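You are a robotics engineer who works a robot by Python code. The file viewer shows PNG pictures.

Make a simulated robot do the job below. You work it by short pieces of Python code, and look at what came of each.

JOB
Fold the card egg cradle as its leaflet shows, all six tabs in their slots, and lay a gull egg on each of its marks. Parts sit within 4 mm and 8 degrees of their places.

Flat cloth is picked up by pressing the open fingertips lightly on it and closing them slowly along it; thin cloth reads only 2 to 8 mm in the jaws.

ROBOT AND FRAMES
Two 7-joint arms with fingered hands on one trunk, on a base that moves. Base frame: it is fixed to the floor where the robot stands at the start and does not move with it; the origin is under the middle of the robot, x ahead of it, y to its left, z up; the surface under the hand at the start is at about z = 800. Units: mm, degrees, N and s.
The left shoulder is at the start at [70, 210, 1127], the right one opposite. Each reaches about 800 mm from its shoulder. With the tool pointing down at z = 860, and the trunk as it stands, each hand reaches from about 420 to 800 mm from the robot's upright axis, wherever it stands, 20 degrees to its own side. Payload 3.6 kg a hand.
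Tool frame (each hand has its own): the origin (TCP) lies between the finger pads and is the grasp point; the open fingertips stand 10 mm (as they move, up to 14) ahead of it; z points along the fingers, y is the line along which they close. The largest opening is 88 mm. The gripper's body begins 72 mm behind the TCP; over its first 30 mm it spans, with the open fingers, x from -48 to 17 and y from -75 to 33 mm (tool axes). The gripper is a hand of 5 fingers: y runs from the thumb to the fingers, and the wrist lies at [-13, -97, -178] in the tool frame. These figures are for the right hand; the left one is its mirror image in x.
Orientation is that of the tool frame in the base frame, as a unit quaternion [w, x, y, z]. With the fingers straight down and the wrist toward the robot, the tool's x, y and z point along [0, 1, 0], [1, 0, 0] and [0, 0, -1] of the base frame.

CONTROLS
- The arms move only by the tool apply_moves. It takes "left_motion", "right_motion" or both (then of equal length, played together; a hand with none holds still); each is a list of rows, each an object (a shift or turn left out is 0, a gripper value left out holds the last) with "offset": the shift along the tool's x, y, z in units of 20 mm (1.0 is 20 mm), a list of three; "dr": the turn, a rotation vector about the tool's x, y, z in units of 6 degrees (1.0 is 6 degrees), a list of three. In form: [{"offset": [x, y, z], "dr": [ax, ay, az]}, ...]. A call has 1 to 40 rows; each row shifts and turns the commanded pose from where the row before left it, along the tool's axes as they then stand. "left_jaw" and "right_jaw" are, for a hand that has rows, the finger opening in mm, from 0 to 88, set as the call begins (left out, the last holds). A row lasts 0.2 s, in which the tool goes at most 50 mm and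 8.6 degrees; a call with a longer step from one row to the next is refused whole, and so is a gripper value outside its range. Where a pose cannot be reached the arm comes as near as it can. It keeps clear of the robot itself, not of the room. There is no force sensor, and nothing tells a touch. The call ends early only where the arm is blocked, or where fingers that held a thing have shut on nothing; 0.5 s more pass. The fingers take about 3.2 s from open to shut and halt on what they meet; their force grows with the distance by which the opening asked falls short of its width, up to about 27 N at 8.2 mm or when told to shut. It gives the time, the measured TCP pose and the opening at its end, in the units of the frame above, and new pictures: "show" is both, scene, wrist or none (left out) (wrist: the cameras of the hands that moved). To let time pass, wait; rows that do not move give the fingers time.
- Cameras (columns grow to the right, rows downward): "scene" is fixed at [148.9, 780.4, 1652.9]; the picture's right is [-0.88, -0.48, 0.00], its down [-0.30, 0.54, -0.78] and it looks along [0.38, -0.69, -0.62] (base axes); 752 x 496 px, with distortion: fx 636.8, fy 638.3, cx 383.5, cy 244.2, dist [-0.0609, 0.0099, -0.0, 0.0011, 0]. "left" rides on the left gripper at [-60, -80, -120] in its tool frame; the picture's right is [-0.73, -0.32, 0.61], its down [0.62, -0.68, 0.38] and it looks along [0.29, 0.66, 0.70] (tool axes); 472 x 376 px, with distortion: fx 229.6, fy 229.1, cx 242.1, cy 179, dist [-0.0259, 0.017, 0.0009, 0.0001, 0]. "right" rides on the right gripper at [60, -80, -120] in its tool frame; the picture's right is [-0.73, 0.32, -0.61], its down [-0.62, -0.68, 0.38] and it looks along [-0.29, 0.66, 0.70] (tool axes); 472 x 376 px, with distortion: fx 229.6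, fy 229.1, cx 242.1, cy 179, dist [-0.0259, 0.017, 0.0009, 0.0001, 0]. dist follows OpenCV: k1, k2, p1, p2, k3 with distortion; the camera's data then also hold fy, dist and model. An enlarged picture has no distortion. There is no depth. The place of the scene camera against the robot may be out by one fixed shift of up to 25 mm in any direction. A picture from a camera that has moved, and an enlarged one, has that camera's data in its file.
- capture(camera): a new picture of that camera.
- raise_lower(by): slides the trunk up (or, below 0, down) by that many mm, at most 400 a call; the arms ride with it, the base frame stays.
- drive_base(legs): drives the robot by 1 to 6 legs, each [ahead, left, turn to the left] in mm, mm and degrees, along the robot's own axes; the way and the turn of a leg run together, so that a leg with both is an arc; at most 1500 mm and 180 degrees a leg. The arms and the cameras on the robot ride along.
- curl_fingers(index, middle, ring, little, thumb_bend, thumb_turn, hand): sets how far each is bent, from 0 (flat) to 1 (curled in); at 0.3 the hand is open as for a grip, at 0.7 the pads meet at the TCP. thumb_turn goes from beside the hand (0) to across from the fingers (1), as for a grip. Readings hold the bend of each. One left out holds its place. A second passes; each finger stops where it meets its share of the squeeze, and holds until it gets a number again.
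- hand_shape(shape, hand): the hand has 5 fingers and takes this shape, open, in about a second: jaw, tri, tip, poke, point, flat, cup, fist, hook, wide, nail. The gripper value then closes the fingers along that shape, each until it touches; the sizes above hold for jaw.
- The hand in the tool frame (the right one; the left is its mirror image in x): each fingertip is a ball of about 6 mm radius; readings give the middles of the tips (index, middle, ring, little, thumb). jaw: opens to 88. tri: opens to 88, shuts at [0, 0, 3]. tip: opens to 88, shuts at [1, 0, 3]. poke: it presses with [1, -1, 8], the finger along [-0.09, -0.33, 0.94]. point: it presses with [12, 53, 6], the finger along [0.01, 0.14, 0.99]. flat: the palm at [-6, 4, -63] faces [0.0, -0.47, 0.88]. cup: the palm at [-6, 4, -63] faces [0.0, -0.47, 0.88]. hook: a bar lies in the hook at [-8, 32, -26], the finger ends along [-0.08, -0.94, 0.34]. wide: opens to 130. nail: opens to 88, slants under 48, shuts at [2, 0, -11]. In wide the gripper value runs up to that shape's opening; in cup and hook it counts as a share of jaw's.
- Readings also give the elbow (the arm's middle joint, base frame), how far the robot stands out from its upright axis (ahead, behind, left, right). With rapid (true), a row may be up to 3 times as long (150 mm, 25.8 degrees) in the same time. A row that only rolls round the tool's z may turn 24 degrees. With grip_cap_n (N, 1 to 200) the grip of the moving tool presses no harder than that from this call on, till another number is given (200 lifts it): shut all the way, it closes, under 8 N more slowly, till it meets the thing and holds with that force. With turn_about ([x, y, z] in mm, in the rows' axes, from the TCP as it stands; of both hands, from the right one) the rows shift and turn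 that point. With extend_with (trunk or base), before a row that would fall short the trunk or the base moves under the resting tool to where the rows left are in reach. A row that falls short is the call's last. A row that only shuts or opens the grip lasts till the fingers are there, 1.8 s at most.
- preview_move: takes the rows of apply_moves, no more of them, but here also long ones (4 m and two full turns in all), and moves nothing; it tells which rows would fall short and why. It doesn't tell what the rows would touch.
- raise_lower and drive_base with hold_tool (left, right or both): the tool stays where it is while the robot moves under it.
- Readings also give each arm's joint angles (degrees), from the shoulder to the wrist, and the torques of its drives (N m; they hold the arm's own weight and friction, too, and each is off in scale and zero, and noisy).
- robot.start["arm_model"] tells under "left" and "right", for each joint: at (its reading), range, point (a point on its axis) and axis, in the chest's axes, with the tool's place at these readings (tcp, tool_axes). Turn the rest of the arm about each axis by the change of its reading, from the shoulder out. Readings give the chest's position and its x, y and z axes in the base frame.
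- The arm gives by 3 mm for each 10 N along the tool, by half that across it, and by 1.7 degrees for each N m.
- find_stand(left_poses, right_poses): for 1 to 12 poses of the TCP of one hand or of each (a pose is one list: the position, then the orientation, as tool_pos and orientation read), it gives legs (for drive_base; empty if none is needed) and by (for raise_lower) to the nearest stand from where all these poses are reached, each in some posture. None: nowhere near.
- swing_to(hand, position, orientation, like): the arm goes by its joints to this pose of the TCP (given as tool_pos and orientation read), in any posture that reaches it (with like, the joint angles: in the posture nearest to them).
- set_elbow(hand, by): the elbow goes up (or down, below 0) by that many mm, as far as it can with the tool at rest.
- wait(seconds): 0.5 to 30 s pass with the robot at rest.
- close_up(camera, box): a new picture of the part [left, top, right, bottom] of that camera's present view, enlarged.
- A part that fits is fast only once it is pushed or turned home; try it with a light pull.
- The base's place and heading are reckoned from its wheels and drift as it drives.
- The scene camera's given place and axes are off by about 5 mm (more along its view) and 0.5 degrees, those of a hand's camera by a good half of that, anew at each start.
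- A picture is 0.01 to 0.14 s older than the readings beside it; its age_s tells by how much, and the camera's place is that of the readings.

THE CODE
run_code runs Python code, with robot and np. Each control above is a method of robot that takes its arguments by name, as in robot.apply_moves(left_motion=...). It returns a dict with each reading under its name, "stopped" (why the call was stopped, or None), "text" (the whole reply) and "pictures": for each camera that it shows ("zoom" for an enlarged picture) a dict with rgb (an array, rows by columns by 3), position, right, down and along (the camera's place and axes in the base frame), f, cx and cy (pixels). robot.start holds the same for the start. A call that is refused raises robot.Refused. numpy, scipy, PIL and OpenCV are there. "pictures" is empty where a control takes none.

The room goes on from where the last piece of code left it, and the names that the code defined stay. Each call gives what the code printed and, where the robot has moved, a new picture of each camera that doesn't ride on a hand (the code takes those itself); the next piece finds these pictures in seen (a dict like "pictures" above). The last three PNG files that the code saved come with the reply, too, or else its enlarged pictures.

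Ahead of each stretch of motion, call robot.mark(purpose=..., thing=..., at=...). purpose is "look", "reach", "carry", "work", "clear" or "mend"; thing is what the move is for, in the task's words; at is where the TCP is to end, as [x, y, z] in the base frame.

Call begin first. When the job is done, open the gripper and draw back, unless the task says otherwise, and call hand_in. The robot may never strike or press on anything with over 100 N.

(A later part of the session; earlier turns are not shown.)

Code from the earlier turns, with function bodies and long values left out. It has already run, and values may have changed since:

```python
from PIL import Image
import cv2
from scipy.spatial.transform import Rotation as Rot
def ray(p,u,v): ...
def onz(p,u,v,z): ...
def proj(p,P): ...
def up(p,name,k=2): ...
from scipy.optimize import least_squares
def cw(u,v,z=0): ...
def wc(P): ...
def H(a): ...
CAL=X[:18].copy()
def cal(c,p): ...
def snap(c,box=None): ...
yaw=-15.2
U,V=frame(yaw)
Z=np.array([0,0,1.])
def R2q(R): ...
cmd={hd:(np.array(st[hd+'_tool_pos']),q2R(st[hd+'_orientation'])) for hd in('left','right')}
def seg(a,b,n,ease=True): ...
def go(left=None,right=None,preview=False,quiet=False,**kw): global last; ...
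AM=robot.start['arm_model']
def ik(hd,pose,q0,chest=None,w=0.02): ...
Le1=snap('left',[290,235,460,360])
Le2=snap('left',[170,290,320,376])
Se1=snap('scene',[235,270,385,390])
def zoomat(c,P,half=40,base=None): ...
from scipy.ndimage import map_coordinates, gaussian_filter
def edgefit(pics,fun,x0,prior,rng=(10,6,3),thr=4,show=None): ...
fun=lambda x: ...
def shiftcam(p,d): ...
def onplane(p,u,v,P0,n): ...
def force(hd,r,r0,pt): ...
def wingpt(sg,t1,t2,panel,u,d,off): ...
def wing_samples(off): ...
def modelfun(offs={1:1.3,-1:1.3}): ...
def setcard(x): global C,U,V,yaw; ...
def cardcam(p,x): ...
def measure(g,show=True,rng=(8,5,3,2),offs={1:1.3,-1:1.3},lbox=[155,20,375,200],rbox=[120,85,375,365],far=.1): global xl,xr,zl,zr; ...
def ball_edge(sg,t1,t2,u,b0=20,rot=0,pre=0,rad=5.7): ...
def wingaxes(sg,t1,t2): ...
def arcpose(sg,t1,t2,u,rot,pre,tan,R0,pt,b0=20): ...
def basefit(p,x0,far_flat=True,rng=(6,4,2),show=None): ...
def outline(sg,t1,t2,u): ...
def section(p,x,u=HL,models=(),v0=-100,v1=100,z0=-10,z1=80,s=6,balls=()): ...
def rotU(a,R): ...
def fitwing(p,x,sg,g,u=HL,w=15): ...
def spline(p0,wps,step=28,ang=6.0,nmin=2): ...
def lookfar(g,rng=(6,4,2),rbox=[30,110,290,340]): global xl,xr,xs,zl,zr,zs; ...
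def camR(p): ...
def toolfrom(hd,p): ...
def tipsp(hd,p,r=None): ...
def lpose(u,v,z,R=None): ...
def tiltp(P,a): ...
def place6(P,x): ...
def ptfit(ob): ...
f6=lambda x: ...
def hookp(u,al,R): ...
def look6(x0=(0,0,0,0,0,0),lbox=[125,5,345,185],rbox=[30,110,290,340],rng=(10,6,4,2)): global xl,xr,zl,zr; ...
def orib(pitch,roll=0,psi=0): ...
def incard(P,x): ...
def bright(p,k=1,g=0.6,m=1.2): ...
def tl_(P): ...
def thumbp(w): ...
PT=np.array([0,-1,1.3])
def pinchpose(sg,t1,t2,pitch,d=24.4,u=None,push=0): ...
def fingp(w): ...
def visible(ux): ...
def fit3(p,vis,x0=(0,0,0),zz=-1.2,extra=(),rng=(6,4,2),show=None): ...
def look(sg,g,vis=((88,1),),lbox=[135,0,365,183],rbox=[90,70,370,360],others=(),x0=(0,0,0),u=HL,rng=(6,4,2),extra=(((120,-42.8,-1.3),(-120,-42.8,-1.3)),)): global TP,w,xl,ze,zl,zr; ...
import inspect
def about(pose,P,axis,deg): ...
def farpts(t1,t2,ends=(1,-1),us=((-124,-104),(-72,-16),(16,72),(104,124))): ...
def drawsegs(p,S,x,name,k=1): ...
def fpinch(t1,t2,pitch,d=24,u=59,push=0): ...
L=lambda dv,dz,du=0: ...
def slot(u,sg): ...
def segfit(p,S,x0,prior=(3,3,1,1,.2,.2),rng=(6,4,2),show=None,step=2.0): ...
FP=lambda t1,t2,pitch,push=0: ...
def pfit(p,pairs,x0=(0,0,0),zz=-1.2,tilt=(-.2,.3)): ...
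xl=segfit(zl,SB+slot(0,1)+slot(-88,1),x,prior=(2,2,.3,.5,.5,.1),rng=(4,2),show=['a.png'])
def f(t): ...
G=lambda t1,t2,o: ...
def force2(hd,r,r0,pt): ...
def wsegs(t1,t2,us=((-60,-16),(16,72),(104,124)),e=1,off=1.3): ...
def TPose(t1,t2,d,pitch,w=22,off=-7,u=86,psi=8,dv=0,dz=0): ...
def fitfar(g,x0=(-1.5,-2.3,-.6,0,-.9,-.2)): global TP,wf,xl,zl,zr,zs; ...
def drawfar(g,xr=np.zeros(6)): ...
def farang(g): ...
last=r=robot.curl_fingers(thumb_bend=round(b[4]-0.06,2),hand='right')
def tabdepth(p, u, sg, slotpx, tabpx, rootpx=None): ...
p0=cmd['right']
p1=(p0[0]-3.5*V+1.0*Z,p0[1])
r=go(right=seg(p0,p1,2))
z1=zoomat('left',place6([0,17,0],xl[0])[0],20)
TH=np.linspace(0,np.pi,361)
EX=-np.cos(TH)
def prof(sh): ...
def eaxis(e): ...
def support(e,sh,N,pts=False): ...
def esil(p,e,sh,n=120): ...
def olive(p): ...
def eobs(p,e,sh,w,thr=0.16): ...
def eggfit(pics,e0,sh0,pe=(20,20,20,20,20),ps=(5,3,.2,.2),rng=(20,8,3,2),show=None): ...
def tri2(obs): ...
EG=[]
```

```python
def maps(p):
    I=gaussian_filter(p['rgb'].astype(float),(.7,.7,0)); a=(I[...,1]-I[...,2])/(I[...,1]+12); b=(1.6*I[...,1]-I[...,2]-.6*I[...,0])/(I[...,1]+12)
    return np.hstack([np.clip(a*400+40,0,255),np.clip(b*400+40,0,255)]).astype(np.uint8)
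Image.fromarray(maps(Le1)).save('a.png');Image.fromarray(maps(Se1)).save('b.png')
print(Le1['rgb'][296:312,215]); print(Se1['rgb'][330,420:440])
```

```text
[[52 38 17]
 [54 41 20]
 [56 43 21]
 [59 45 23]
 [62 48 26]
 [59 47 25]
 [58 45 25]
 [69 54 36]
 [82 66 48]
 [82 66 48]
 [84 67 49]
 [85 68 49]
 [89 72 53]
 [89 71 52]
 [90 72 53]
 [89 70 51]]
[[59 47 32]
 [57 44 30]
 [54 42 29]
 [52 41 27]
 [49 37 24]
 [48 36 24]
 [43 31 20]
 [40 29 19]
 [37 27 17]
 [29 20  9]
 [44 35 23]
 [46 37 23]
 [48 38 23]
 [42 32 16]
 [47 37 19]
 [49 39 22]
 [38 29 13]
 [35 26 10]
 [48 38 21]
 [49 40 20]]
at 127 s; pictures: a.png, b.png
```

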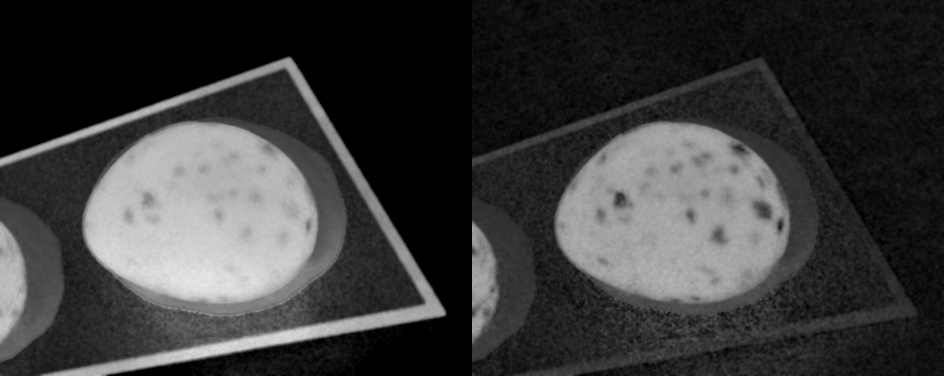

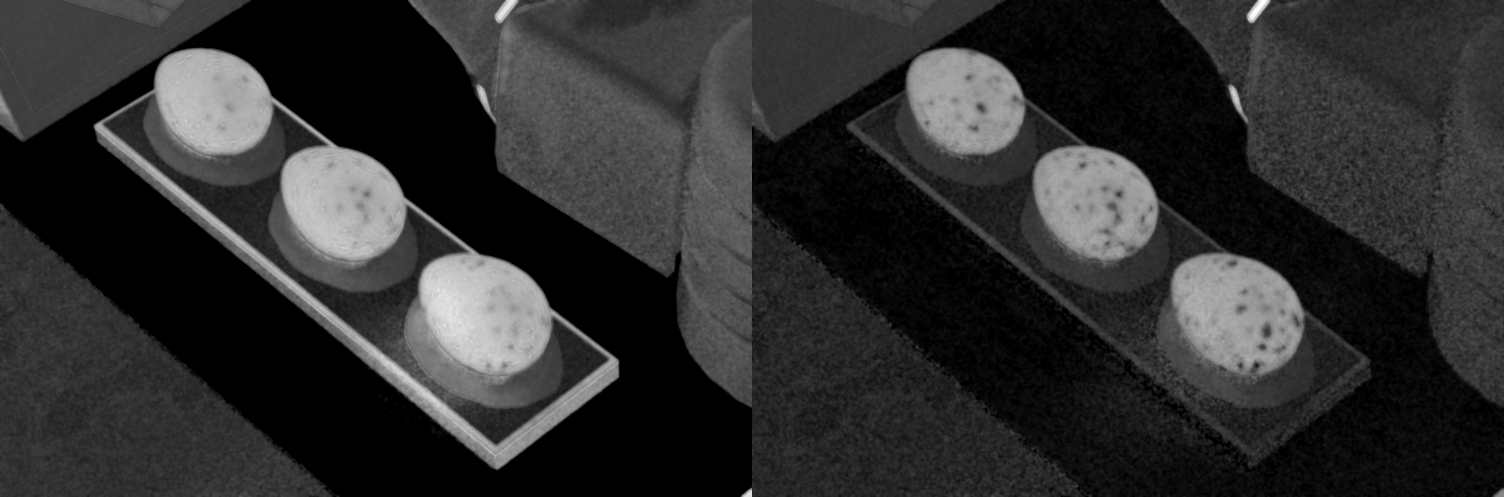

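```python
def olive(p):
    I=gaussian_filter(p['rgb'].astype(float),(.8,.8,0)); return (1.5*I[...,1]-I[...,2]-.5*I[...,0])/(I[...,1]+12)
def eobs(p,e,sh,w,thr=0.11):
    P,N=esil(p,e,sh); a=proj(p,P); t=np.roll(a,-2,0)-np.roll(a,2,0); t/=np.linalg.norm(t,axis=1)[:,None]
    nn=np.stack([t[:,1],-t[:,0]],1); nn*=np.sign(((a-a.mean(0))*nn).sum(1))[:,None]
    s=np.arange(-w-4,w+4.01,.25); Q=a[:,None]+s[None,:,None]*nn[:,None]
    I=map_coordinates(olive(p),[Q[...,1],Q[...,0]],order=1,mode='nearest'); D=I[:,:-24]-I[:,24:]
    k=D.argmax(1); i=np.arange(len(k)); Hh,W=p['rgb'].shape[:2]
    ok=(D.max(1)>thr)&(k>0)&(k<D.shape[1]-1)&(I[i,k]>0.2)&(I[i,k+24]<0.22)&(a[:,0]>5)&(a[:,1]>5)&(a[:,0]<W-6)&(a[:,1]<Hh-6)
    col=np.stack([map_coordinates(p['rgb'][...,c].astype(float),[Q[...,1],Q[...,0]],order=1,mode='nearest') for c in range(3)],-1)
    g=np.linalg.norm(gaussian_filter(col,(0,2.5,0),order=(0,1,0),mode='nearest'),axis=2); g[np.abs(np.arange(len(s))[None]-(k+12)[:,None])>8]=0
    q=Q[i,g.argmax(1)][ok]; out=[]
    for qq,n0 in zip(q,N[ok]):
        d=ray(p,*qq)[1]; n=n0-d*(n0@d); out.append(n/np.linalg.norm(n))
    return np.array(out).reshape(-1,3),q
EG=[]
for i,(p,a,b) in enumerate([(Le1,(402,425),(971,630)),(Le2,(628,462),(687,408)),(Le2,(215,573),(427,206))]):
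    c=tri2([(p,a),(Se1,b)]); EG.append(eggfit([p,Se1],[*c,-15,0],[68,22.5,.14,0],pe=(20,20,20,10,5),ps=(2,1,.05,.05),show=['abc'[i]+'.png']))
```

```text
[594.67, 172.72, 834.0, -16.23, -11.93, 70.57, 22.9, -0.02, -0.05] n [50, 77] res 0.19
[692.24, 142.65, 826.06, -17.46, -17.44, 95.03, 22.88, 0.29, -0.5] n [61, 66] res 0.16
[788.98, 114.98, 823.66, -16.73, -8.24, 73.28, 22.59, 0.45, -0.04] n [90, 76] res 0.159
at 127 s; pictures: a.png, b.png, c.png
```

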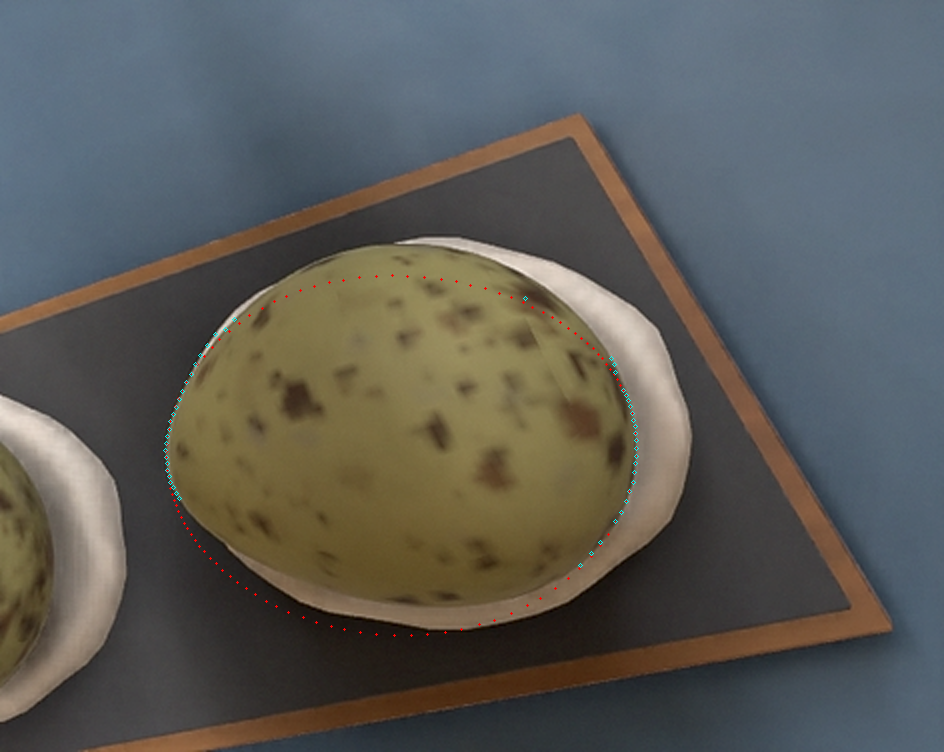

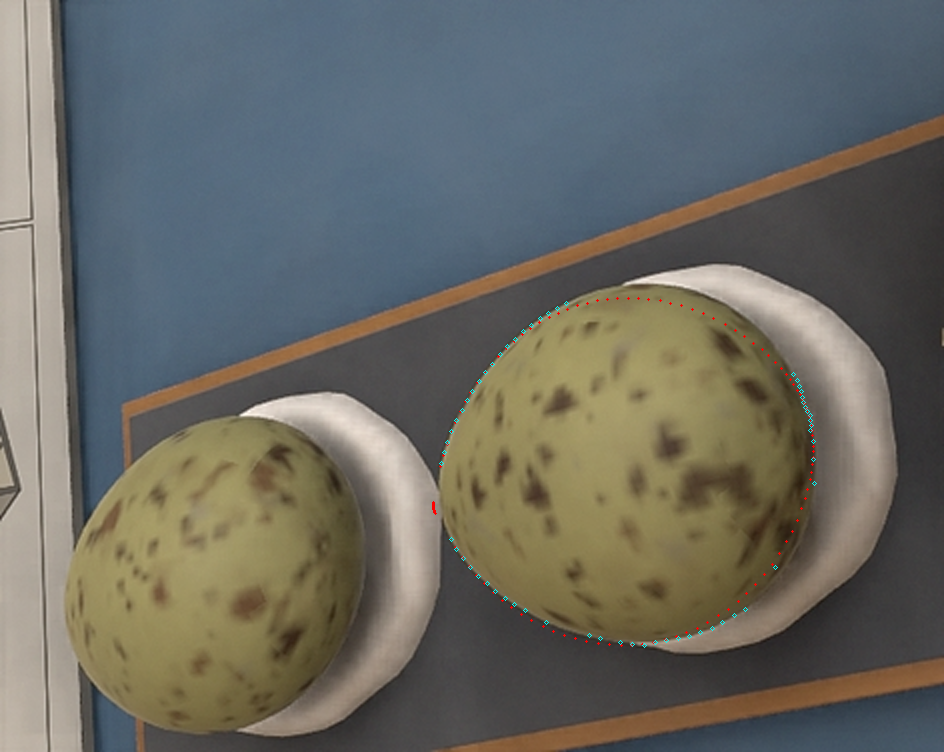

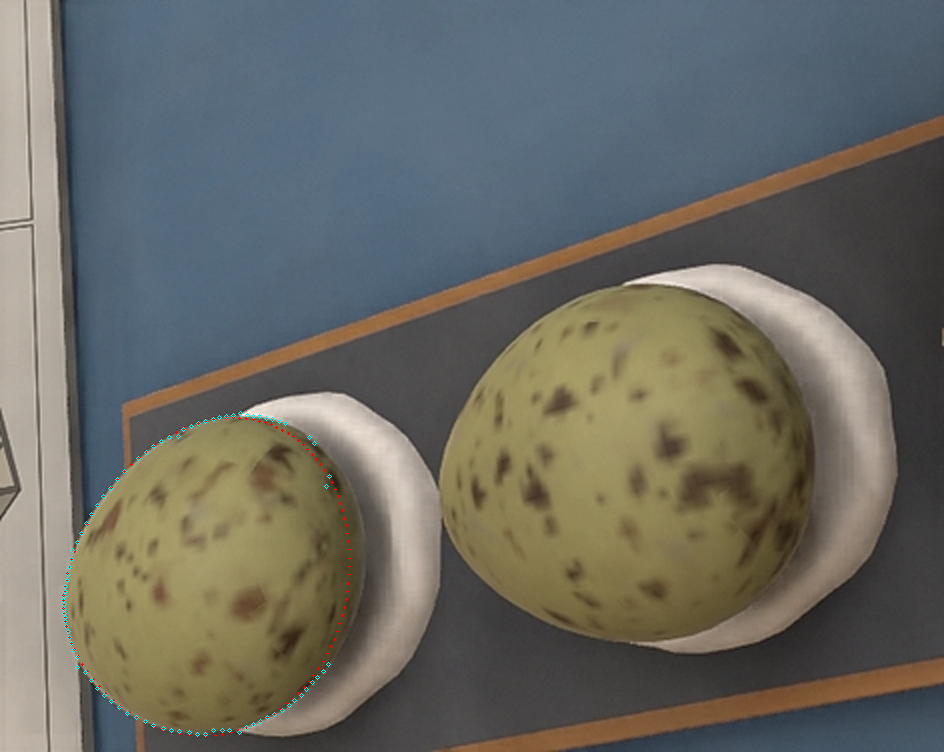

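```python
for nm,p,a,b in [('near right',Le1,(581,114),(1239,722)),('near left',Le1,(891,624),(993,908)),('far right',Le2,(122,404),None)]:
    print(nm,onz(p,*H(a),810.5), None if b is None else (onz(Se1,*H(b),810.5),tri2([(p,a),(Se1,b)])))
print(onz(Se1,*H((187,250)),810.5), onz(Se1,*H((993,942)),800.6), onz(Se1,*H((1239,755)),800.6))
for i,(p,a,b) in enumerate([(Le1,(402,425),(971,630)),(Le2,(628,462),(687,408)),(Le2,(215,573),(427,206))]):
    eggfit([p],[*onz(p,*H(a),835),-15,0],[68,22.5,.14,0],pe=(20,20,0,10,0),ps=(2,1,.05,.05),show=['abc'[i]+'.png'])
    eggfit([Se1],[*onz(Se1,*H(b),835),-15,0],[68,22.5,.14,0],pe=(20,20,0,10,0),ps=(2,1,.05,.05),show=['c.png'])
```

```text
near right [538.5 148.7 810.5] (array([542.3, 151.3, 810.5]), array([540.2, 150.3, 811.5]))
near left [557.4 217.  810.5] (array([561.3, 219.6, 810.5]), array([559.5, 218.2, 809.9]))
far right [808.2  73.2 810.5] None
[833.3 144.5 810.5] [561.3 220.5 800.6] [542.1 151.8 800.6]
[592.9, 170.43, 835.0, -15.47, 0.0, 67.91, 23.02, 0.19, -0.07] n [111] res 0.049
[596.64, 173.32, 835.0, -12.46, 0.0, 67.12, 22.92, 0.17, -0.08] n [106] res 0.063
[682.6, 145.39, 835.0, -15.23, 0.0, 66.59, 23.02, 0.18, -0.07] n [111] res 0.05
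[687.17, 148.2, 835.0, -12.24, 0.0, 66.98, 22.92, 0.16, -0.08] n [115] res 0.065
[772.02, 120.41, 835.0, -15.28, 0.0, 62.87, 22.97, 0.17, -0.01] n [118] res 0.053
[778.02, 123.27, 835.0, -13.2, 0.0, 66.7, 23.21, 0.18, -0.09] n [116] res 0.069
at 127 s; pictures: a.png, b.png, c.png
```

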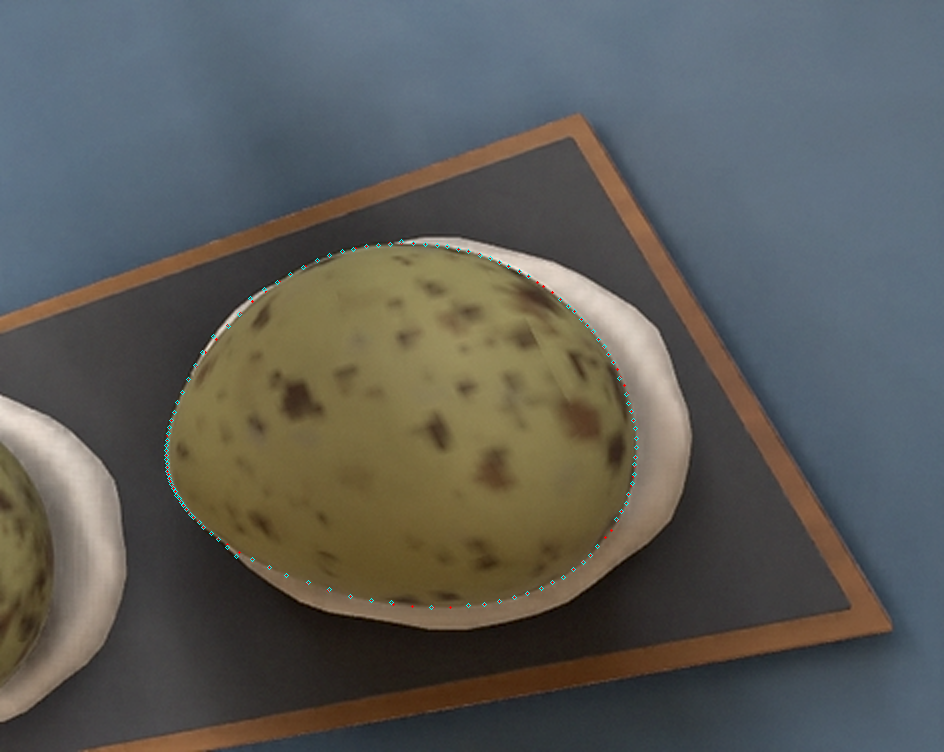

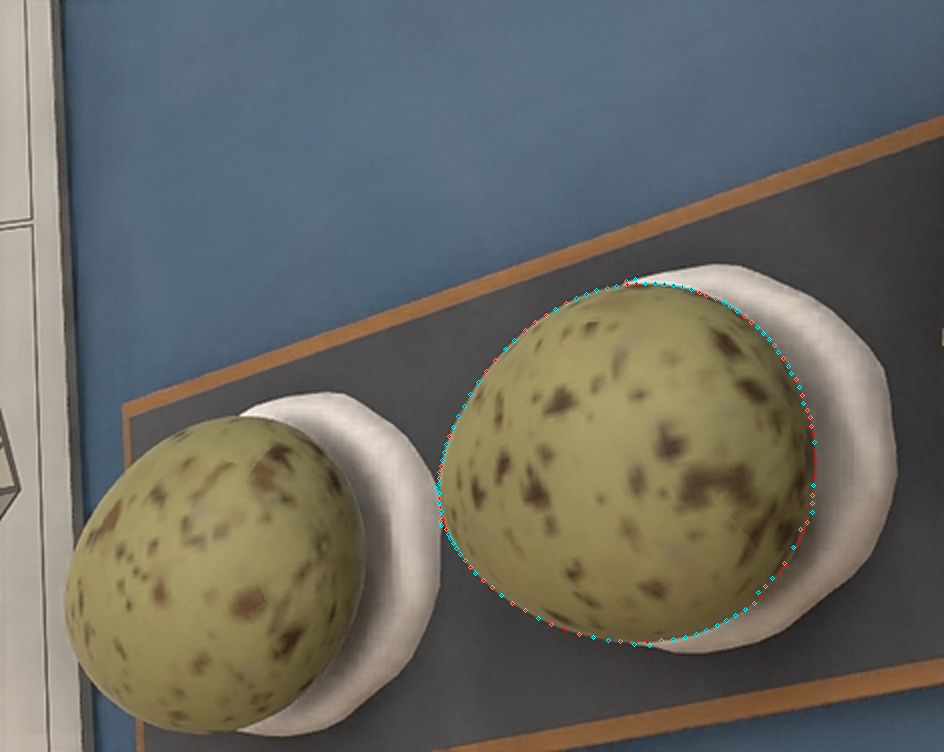

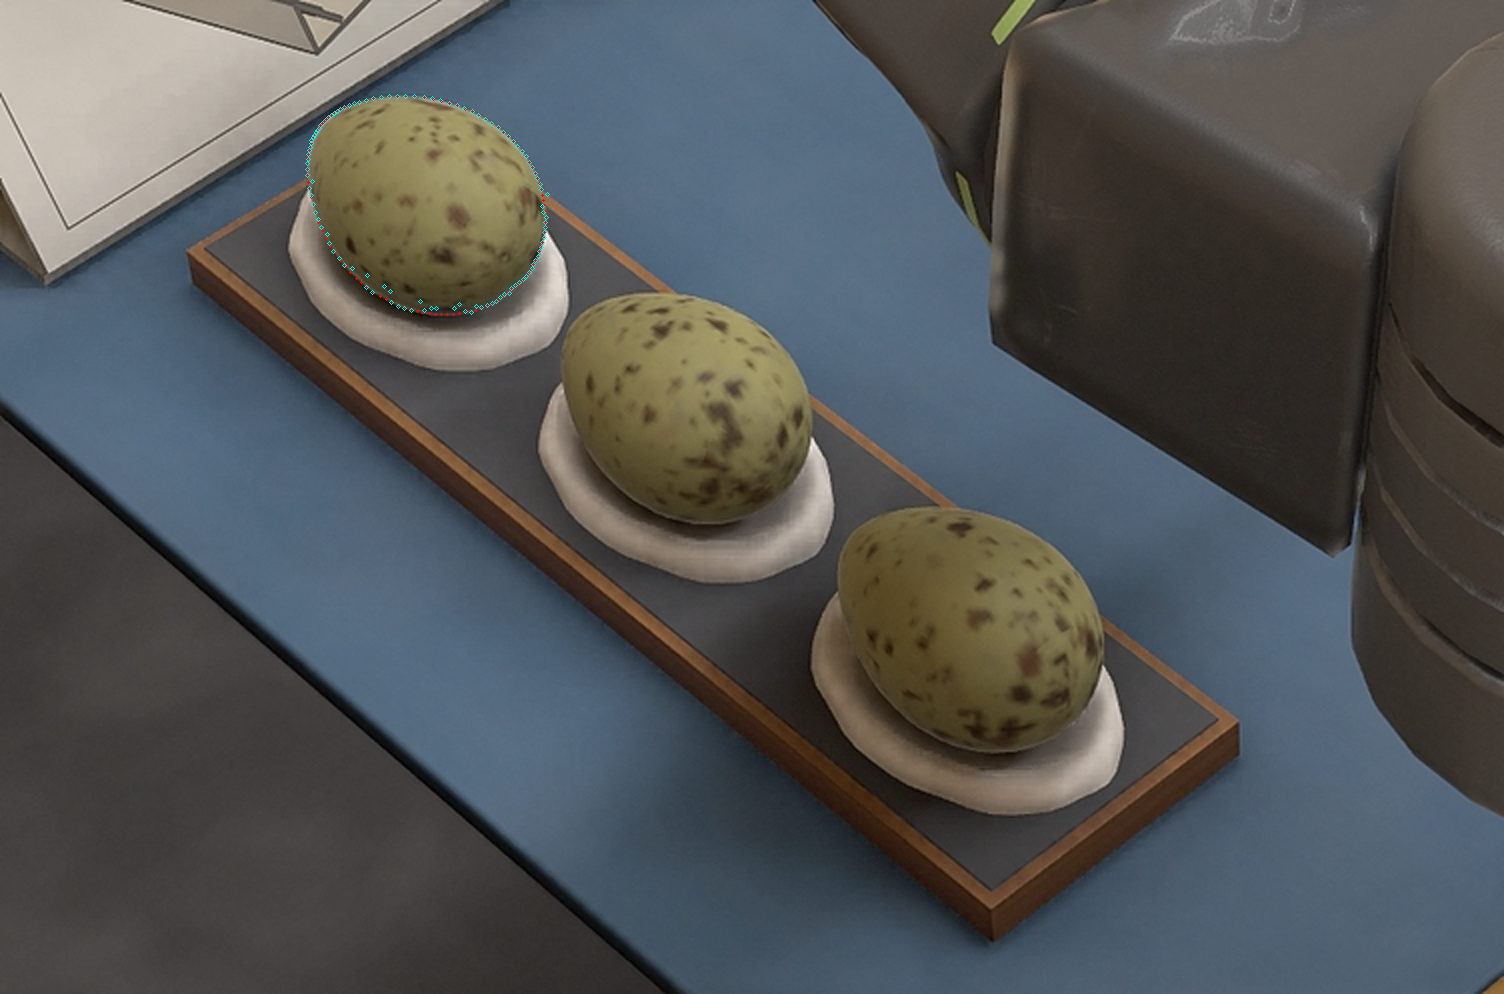

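```python
def shifted(p,d): q=dict(p); q['position']=np.array(p['position'])+d; return q
EG=[]
for p,c,d in [(Le1,(592.9,170.4),(-3.8,-2.6,0)),(Le2,(682.6,145.4),(-4.5,-2.6,0)),(Le2,(772,120.4),(-5.3,-2.6,0))]:
    EG.append(eggfit([p,shifted(Se1,np.array(d))],[*c,835,-15.3,-3],[68,23,.18,-.07],pe=(20,20,20,10,10),ps=(2,1,.05,.05),rng=(6,3,2)))
SH=np.mean([s for e,s in EG[:2]],0); x_,r_=prof(SH); print(SH,'max r',r_.max(),'at',x_[r_.argmax()],'com',np.trapezoid(x_*r_**2,x_)/np.trapezoid(r_**2,x_),'vol',np.pi*np.trapezoid(r_**2,x_))
def down(yawy,pitch=0,roll=0):
    y=np.array([np.cos(np.radians(yawy)),np.sin(np.radians(yawy)),0]); x=np.cross(y,-Z)
    return Rot.from_matrix(np.stack([x,y,-Z],1))*Rot.from_rotvec([np.radians(pitch),0,0])*Rot.from_rotvec([0,np.radians(roll),0])
picks=[(e[:3]+[0,0,8],down(-105.3)) for e,s in EG]; places=[(cw(u,0,32),down(yaw)) for u in (-80,0,80)]
PL=lambda ps:[[*map(float,p),*map(float,R2q(R))] for p,R in ps]
for nm,ps in [('all',picks+places),('1',[picks[0],places[0]]),('2,3',picks[1:]+places[1:]),('2',[picks[1],places[1]]),('3',[picks[2],places[2]])]:
    r=robot.find_stand(left_poses=PL(ps)); print(nm,r['text'] if isinstance(r,dict) else r)
print(np.array(AM['left']['range']).T)
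sc=snap('scene'); print('leg',onz(sc,480,478,0),'base',onz(sc,545,490,250),onz(sc,590,472,250))
Image.fromarray(bright(snap('scene',[380,250,752,496]),2,.6,1.4)).save('a.png')
```

```text
[593.29, 170.43, 834.7, -15.21, -3.89, 68.78, 22.9, 0.19, -0.05] n [111, 104] res 0.068
[683.72, 145.08, 834.4, -15.11, -4.84, 69.97, 22.93, 0.21, -0.09] n [111, 113] res 0.095
[774.41, 119.68, 834.04, -15.73, -6.5, 71.13, 22.8, 0.24, -0.08] n [117, 115] res 0.119
[69.4 22.9  0.2 -0.1] max r 23.297720327459643 at -5.724832863024999 com -2.721297575170537 vol 74830.5232789903
all legs: [[225.0, 75.0, 0.0], [0.0, 0.0, -15.0]]
by: 0.0
1 legs: [[150.0, 0.0, 0.0]]
by: 0.0
2,3 legs: [[225.0, 75.0, 0.0], [0.0, 0.0, -15.0]]
by: 0.0
2 legs: [[150.0, 0.0, 0.0], [0.0, 0.0, -15.0]]
by: 0.0
3 legs: [[225.0, 75.0, 0.0], [0.0, 0.0, -15.0]]
by: 0.0
[[ -66.  -23. -147.    2. -164.  -81. -172.]
 [ 170.  147.  147.  144.  164.   81.  172.]]
leg [ 403.2 -223.4    0. ] base [ 213.8 -114.6  250. ] [ 130.4 -215.2  250. ]
at 127 s; pictures: scene, a.png
```

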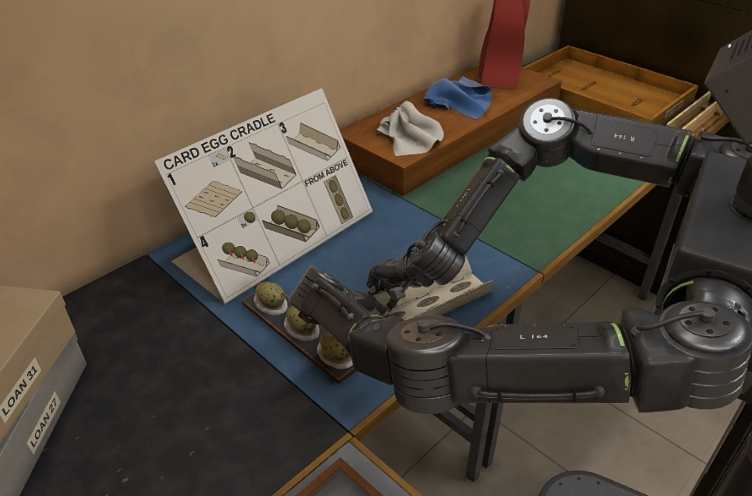

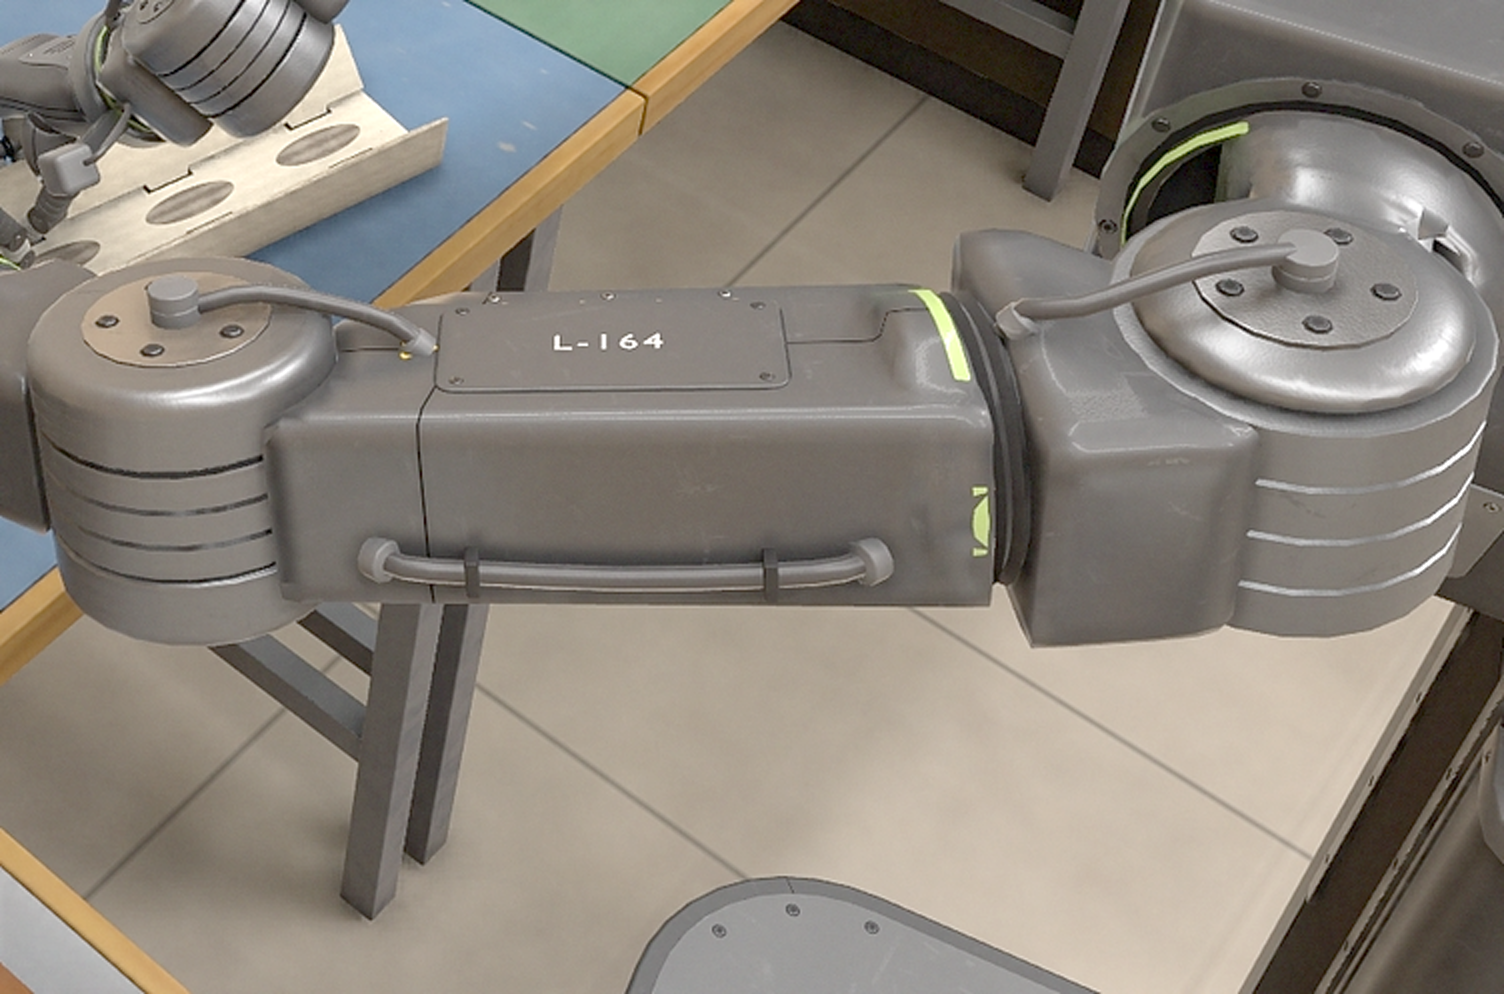

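```python
zb=snap('scene',[380,250,752,496])
for nm,px,z in [('leg corner',(373,920),0),('leg l',(342,903),0),('leg r',(397,895),0),('leg2',(426,865),0),('seam R',(642,92),800),('edge',(0,655),800),('side edge a',(0,835),800),('side edge b',(190,990),800)]: print(nm,onz(zb,*H(px),z))
for z in (150,200,250,300): print(z,[onz(zb,*H(px),z)[:2].round(0).tolist() for px in [(630,990),(665,925),(720,888),(790,878),(860,892),(1070,990)]])
print(robot.start['stands out'])
s0=cal('scene',robot.start['pictures']['scene']); Image.fromarray(bright(s0,2,.7,1.2)).save('a.png')
up(cal('left',robot.start['pictures']['left']),'b.png');up(cal('right',robot.start['pictures']['right']),'c.png')
```

```text
leg corner [ 414.  -203.1    0. ]
leg l [ 439.  -204.7    0. ]
leg r [ 406.4 -230.2    0. ]
leg2 [ 397.  -263.4    0. ]
seam R [ 347.5 -229.9  800. ]
edge [468.  243.3 800. ]
side edge a [426.8 316.4 800. ]
side edge b [334.4 338.5 800. ]
150 [[226.0, -147.0], [221.0, -202.0], [197.0, -246.0], [158.0, -276.0], [115.0, -289.0], [-21.0, -284.0]]
200 [[224.0, -116.0], [218.0, -169.0], [195.0, -212.0], [158.0, -241.0], [116.0, -253.0], [-16.0, -248.0]]
250 [[221.0, -84.0], [216.0, -136.0], [194.0, -177.0], [158.0, -205.0], [117.0, -217.0], [-10.0, -213.0]]
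300 [[219.0, -53.0], [214.0, -103.0], [192.0, -143.0], [157.0, -170.0], [118.0, -181.0], [-4.0, -177.0]]
[632.0, 267.0, 507.0, 446.0]
at 127 s; pictures: a.png, b.png, c.png
```

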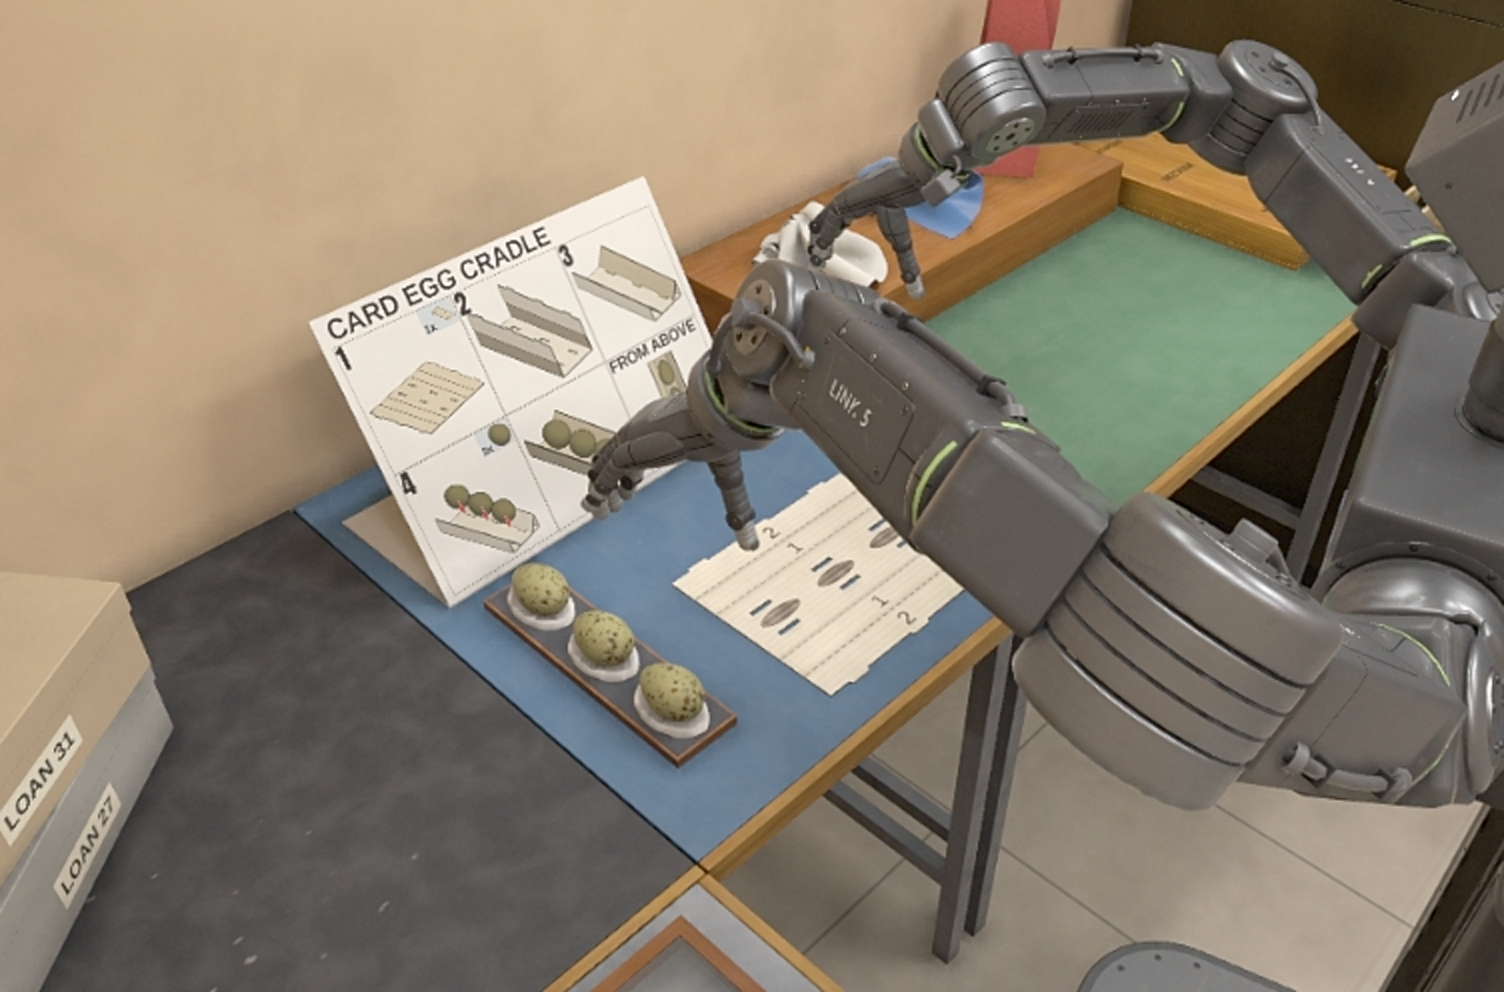

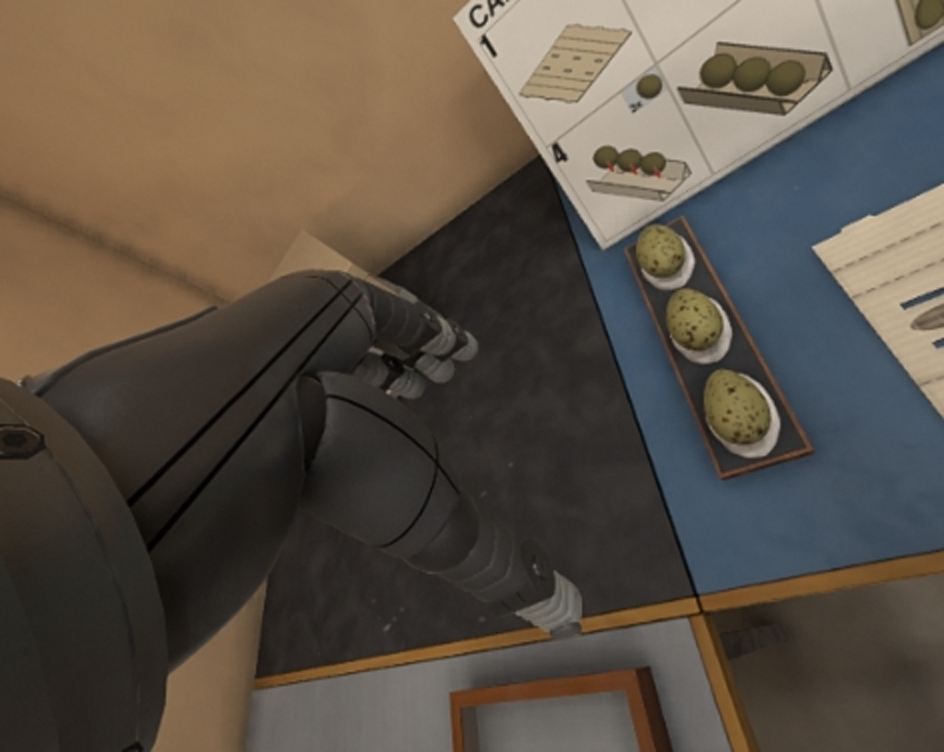

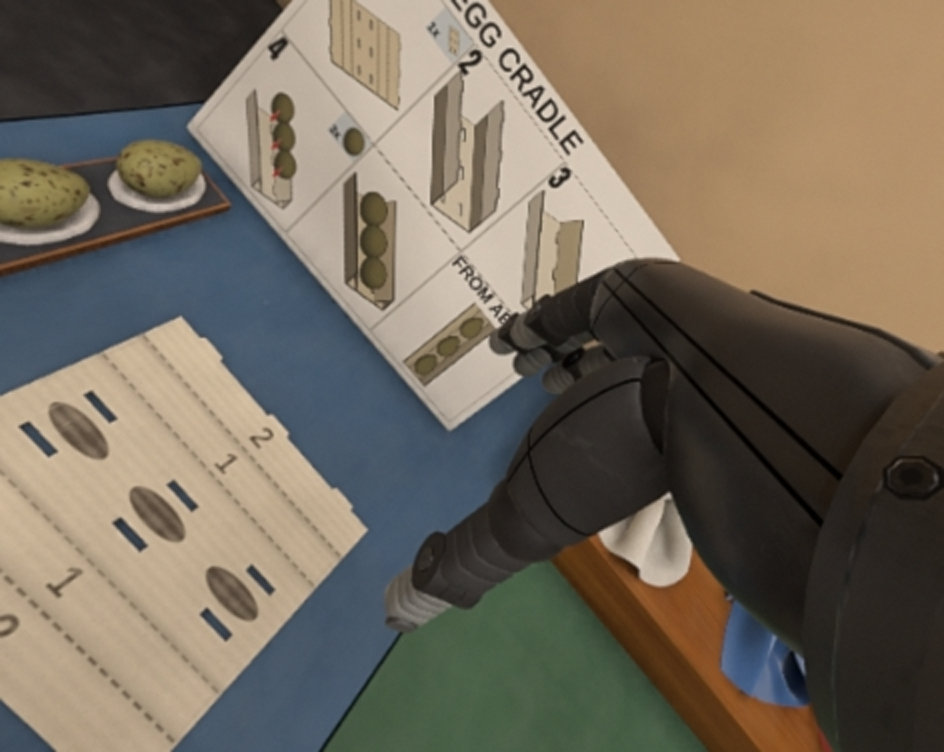

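```python
V0=np.array([np.cos(np.radians(-14.6)),np.sin(np.radians(-14.6)),0]);U0=np.cross(Z,V0)
lo_,hi_=np.array(AM['left']['range']).T
def chestat(x,y,h,dz=0): return (np.array([x+1,y,1126.5+dz]),Rot.from_rotvec(Z*np.radians(h)).as_matrix())
q0=np.array(last['left_joint angles'])
import time;t0=time.time()
for roll in (0,-10):
  picks=[(e[:3]-5.7*V0+[0,0,10],down(-105.3,0,roll)) for e,s in EG]; places=[(cw(u-5.7,0,34),down(yaw,0,roll)) for u in (-80,0,80)]
  print('roll',roll,'wrist far',picks[2][0]+picks[2][1].apply([13,-97,-178]))
  for (a,b,h,dz) in [(0,0,0,0),(150,60,-15,0),(175,60,-15,0),(175,110,-15,0),(175,110,-15,50),(175,110,-15,-50),(150,110,-30,0)]:
    p=a*V0+b*U0; ch=chestat(p[0],p[1],h,dz); out=[]
    for ps,qs in [(x,q0) for x in picks]+[(x,np.array([85,20,-105,100,60,-65,-110.])) for x in places]:
        q,e,el=ik('left',ps,qs,ch); m=np.minimum(q-lo_,hi_-q); out.append(f"{e:4.0f}/j{m.argmin()+1}:{m.min():3.0f}")
    print((a,b,h,dz),p[:2].round(0),' | '.join(out))
print(time.time()-t0)
```

```text
roll 0 wrist far [ 807.   211.2 1022. ]
(0, 0, 0, 0) [0. 0.]    0/j6:  4 |   36/j6:  0 |   95/j4:  9 |    0/j6: 21 |    0/j6: 24 |    0/j6: 27
(150, 60, -15, 0) [160.  20.]    0/j6: 23 |    0/j6: 19 |    0/j6: 12 |   38/j2:  0 |   46/j2:  0 |   94/j2:  0
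(175, 60, -15, 0) [184.  14.]    0/j4: 23 |    0/j6: 20 |    0/j6: 14 |   40/j2:  0 |   35/j2:  0 |   87/j2:  0
(175, 110, -15, 0) [197.  62.]    0/j4: 19 |    0/j6: 23 |    0/j6: 17 |   56/j2:  0 |   32/j2:  0 |   55/j2:  0
(175, 110, -15, 50) [197.  62.]    0/j4: 23 |    0/j6: 26 |    0/j6: 19 |   63/j2:  0 |   53/j2:  0 |   77/j2:  0
(175, 110, -15, -50) [197.  62.]    0/j4: 16 |    0/j6: 20 |    0/j6: 15 |   47/j2:  0 |   21/j2:  0 |   37/j2:  0
(150, 110, -30, 0) [173.  69.]    0/j4: 15 |    0/j6: 25 |    0/j6: 18 |   29/j2:  0 |   37/j3:  0 |   86/j2:  0
roll -10 wrist far [ 836.7  203.1 1017.1]
(0, 0, 0, 0) [0. 0.]    8/j6:  0 |   56/j6:  0 |  114/j4:  9 |    0/j6: 26 |    0/j6: 29 |    0/j6: 32
(150, 60, -15, 0) [160.  20.]    0/j6: 16 |    0/j6: 12 |    0/j6:  2 |   10/j2:  0 |   43/j2:  0 |   96/j2:  0
(175, 60, -15, 0) [184.  14.]    0/j6: 17 |    0/j6: 13 |    0/j6:  5 |   13/j2:  0 |   30/j3:  0 |   88/j2:  0
(175, 110, -15, 0) [197.  62.]    0/j6: 21 |    0/j6: 17 |    0/j6:  9 |   29/j2:  0 |    7/j2:  0 |   54/j3:  0
(175, 110, -15, 50) [197.  62.]    0/j6: 25 |    0/j6: 19 |    0/j6: 11 |   36/j2:  0 |   37/j2:  0 |   76/j2:  0
(175, 110, -15, -50) [197.  62.]    0/j6: 17 |    0/j6: 14 |    0/j6:  7 |   21/j2:  0 |    0/j7:  0 |   43/j2:  0
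(150, 110, -30, 0) [173.  69.]    0/j4: 21 |    0/j6: 17 |    0/j6: 10 |    0/j3:  0 |   40/j3:  0 |   93/j3:  0
5.298325777053833
at 127 s; pictures: none, as the robot has not moved
```

```python
t0=time.time()
for roll in (8,16):
  picks=[(e[:3]-5.7*V0+[0,0,10],down(-105.3,0,roll)) for e,s in EG]; places=[(cw(u-5.7,0,34),down(yaw,3,roll)) for u in (-80,0,80)]
  print('roll',roll,'wrist far',picks[2][0]+picks[2][1].apply([13,-97,-178]))
  for (a,b,h,dz) in [(60,60,-15,0),(80,60,-15,0),(100,60,-15,0),(80,120,-15,0),(100,120,-15,0),(120,120,-15,0),(100,120,-15,-50),(60,100,-25,0),(80,100,-25,0),(50,60,-30,0),(40,60,-40,0),(130,100,0,0)]:
    p=a*V0+b*U0; ch=chestat(p[0],p[1],h,dz); out=[]
    for ps,qs in [(x,q0) for x in picks]+[(x,np.array([85,20,-105,100,60,-65,-110.])) for x in places]:
        q,e,el=ik('left',ps,qs,ch); m=np.minimum(q-lo_,hi_-q); out.append(f"{e:4.0f}/j{m.argmin()+1}:{m.min():3.0f}")
    print((a,b,h,dz),p[:2].round(0),' | '.join(out),q.round(0))
print(time.time()-t0)
```

```text
roll 8 wrist far [ 783.   217.8 1022.1]
(60, 60, -15, 0) [73. 43.]    0/j6: 24 |    0/j6: 18 |    0/j6:  2 |   86/j2:  0 |  111/j3:  0 |  148/j3:  0 [ 140.  -23. -147.  143.   43.  -60. -172.]
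(80, 60, -15, 0) [93. 38.]    0/j6: 25 |    0/j6: 20 |    0/j6:  9 |   76/j2:  0 |   99/j3:  0 |  135/j3:  0 [ 140.  -23. -147.  144.   42.  -59. -172.]
(100, 60, -15, 0) [112.  33.]    0/j6: 26 |    0/j6: 21 |    0/j6: 13 |   68/j2:  0 |   87/j3:  0 |  124/j2:  0 [ 139.  -23. -147.  144.   42.  -58. -172.]
(80, 120, -15, 0) [108.  96.]    0/j6: 28 |    0/j6: 23 |    0/j6: 14 |   79/j2:  0 |   87/j3:  0 |  115/j3:  0 [ 141.  -23. -147.  139.   35.  -51. -172.]
(100, 120, -15, 0) [127.  91.]    0/j4: 29 |    0/j6: 25 |    0/j6: 17 |   75/j2:  0 |   77/j3:  0 |  103/j2:  0 [ 142.  -23. -147.  141.   33.  -50. -172.]
(120, 120, -15, 0) [146.  86.]    0/j4: 24 |    0/j6: 26 |    0/j6: 19 |   74/j2:  0 |   68/j2:  0 |   91/j2:  0 [ 143.  -23. -147.  142.   32.  -48. -172.]
(100, 120, -15, -50) [127.  91.]    0/j6: 26 |    0/j6: 22 |    0/j6: 15 |   64/j2:  0 |   58/j2:  0 |   86/j2:  0 [ 155.  -23. -147.  142.   28.  -38. -172.]
(60, 100, -25, 0) [83. 82.]    0/j6: 29 |    0/j6: 23 |    0/j6: 14 |   87/j2:  0 |  107/j3:  0 |  140/j3:  0 [ 136.  -23. -147.  144.   52.  -66. -172.]
(80, 100, -25, 0) [103.  77.]    0/j4: 28 |    0/j6: 24 |    0/j6: 17 |   77/j2:  0 |   94/j7:  0 |  127/j3:  0 [ 135.  -23. -147.  144.   52.  -65. -172.]
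(50, 60, -30, 0) [64. 45.]    0/j6: 33 |    0/j6: 21 |    0/j6: 11 |   98/j3:  0 |  126/j3:  0 |  167/j6:  0 [ 125.  -16. -147.  144.   62.  -81. -172.]
(40, 60, -40, 0) [54. 48.]    0/j4: 34 |    0/j6: 27 |    0/j6: 12 |  111/j3:  0 |  141/j6:  0 |  186/j6:  0 [ 122.   -9. -147.  144.   72.  -81. -172.]
(130, 100, 0, 0) [151.  64.]    0/j6: 27 |    0/j6: 22 |    0/j6: 12 |    0/j2:  3 |    0/j6: 14 |    0/j6: 16 [ 102.    9. -123.  121.   46.  -65.   97.]
roll 16 wrist far [ 759.2  224.3 1018.7]
(60, 60, -15, 0) [73. 43.]    0/j6: 30 |    0/j6: 24 |    0/j6: 14 |    0/j6: 12 |    0/j6: 14 |    0/j6: 12 [ 104.   29. -128.  121.   45.  -69.   90.]
(80, 60, -15, 0) [93. 38.]    0/j6: 31 |    0/j6: 26 |    0/j6: 17 |    0/j6: 12 |    0/j6: 13 |    0/j6: 12 [ 106.   27. -131.  125.   44.  -69.   95.]
(100, 60, -15, 0) [112.  33.]    0/j4: 28 |    0/j6: 27 |    0/j6: 20 |    0/j6: 11 |    0/j6: 13 |    0/j6: 11 [ 108.   26. -134.  129.   43.  -70.  100.]
(80, 120, -15, 0) [108.  96.]    0/j4: 28 |    0/j6: 29 |    0/j6: 22 |    0/j2:  8 |    0/j6: 13 |    0/j6: 13 [ 109.   13. -131.  119.   51.  -68.  101.]
(100, 120, -15, 0) [127.  91.]    0/j4: 24 |    0/j6: 30 |    0/j6: 24 |    0/j2:  6 |    0/j6: 12 |    0/j6: 13 [ 110.   11. -133.  123.   51.  -68.  106.]
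(120, 120, -15, 0) [146.  86.]    0/j4: 19 |    0/j6: 31 |    0/j6: 25 |    0/j2:  5 |    0/j6: 12 |    0/j6: 12 [ 112.    8. -134.  126.   51.  -69.  112.]
(100, 120, -15, -50) [127.  91.]    0/j4: 21 |    0/j6: 27 |    0/j6: 22 |    0/j2:  7 |    0/j6: 15 |    0/j6: 15 [ 120.   12. -131.  126.   59.  -66.  103.]
(60, 100, -25, 0) [83. 82.]    0/j4: 27 |    0/j6: 29 |    0/j6: 21 |  105/j2:  0 |  118/j2:  0 |  145/j3:  0 [ 134.  -23. -147.  144.   54.  -69. -172.]
(80, 100, -25, 0) [103.  77.]    0/j4: 23 |    0/j6: 30 |    0/j6: 23 |   96/j2:  0 |  106/j3:  0 |  133/j3:  0 [ 133.  -23. -147.  144.   53.  -69. -172.]
(50, 60, -30, 0) [64. 45.]    0/j4: 30 |    0/j6: 27 |    0/j6: 18 |  110/j3:  0 |  132/j3:  0 |  169/j3:  0 [ 127.  -23. -147.  144.   66.  -79. -172.]
(40, 60, -40, 0) [54. 48.]    0/j4: 29 |    0/j5: 32 |    0/j6: 19 |  118/j3:  0 |  145/j3:  0 |  187/j6:  0 [ 123.  -16. -147.  144.   76.  -81. -172.]
(130, 100, 0, 0) [151.  64.]    0/j4: 30 |    0/j6: 28 |    0/j6: 20 |    0/j2:  0 |    0/j2: 10 |    0/j6: 14 [ 108.    1. -127.  119.   50.  -67.  100.]
10.320477485656738
at 127 s; pictures: none, as the robot has not moved
```

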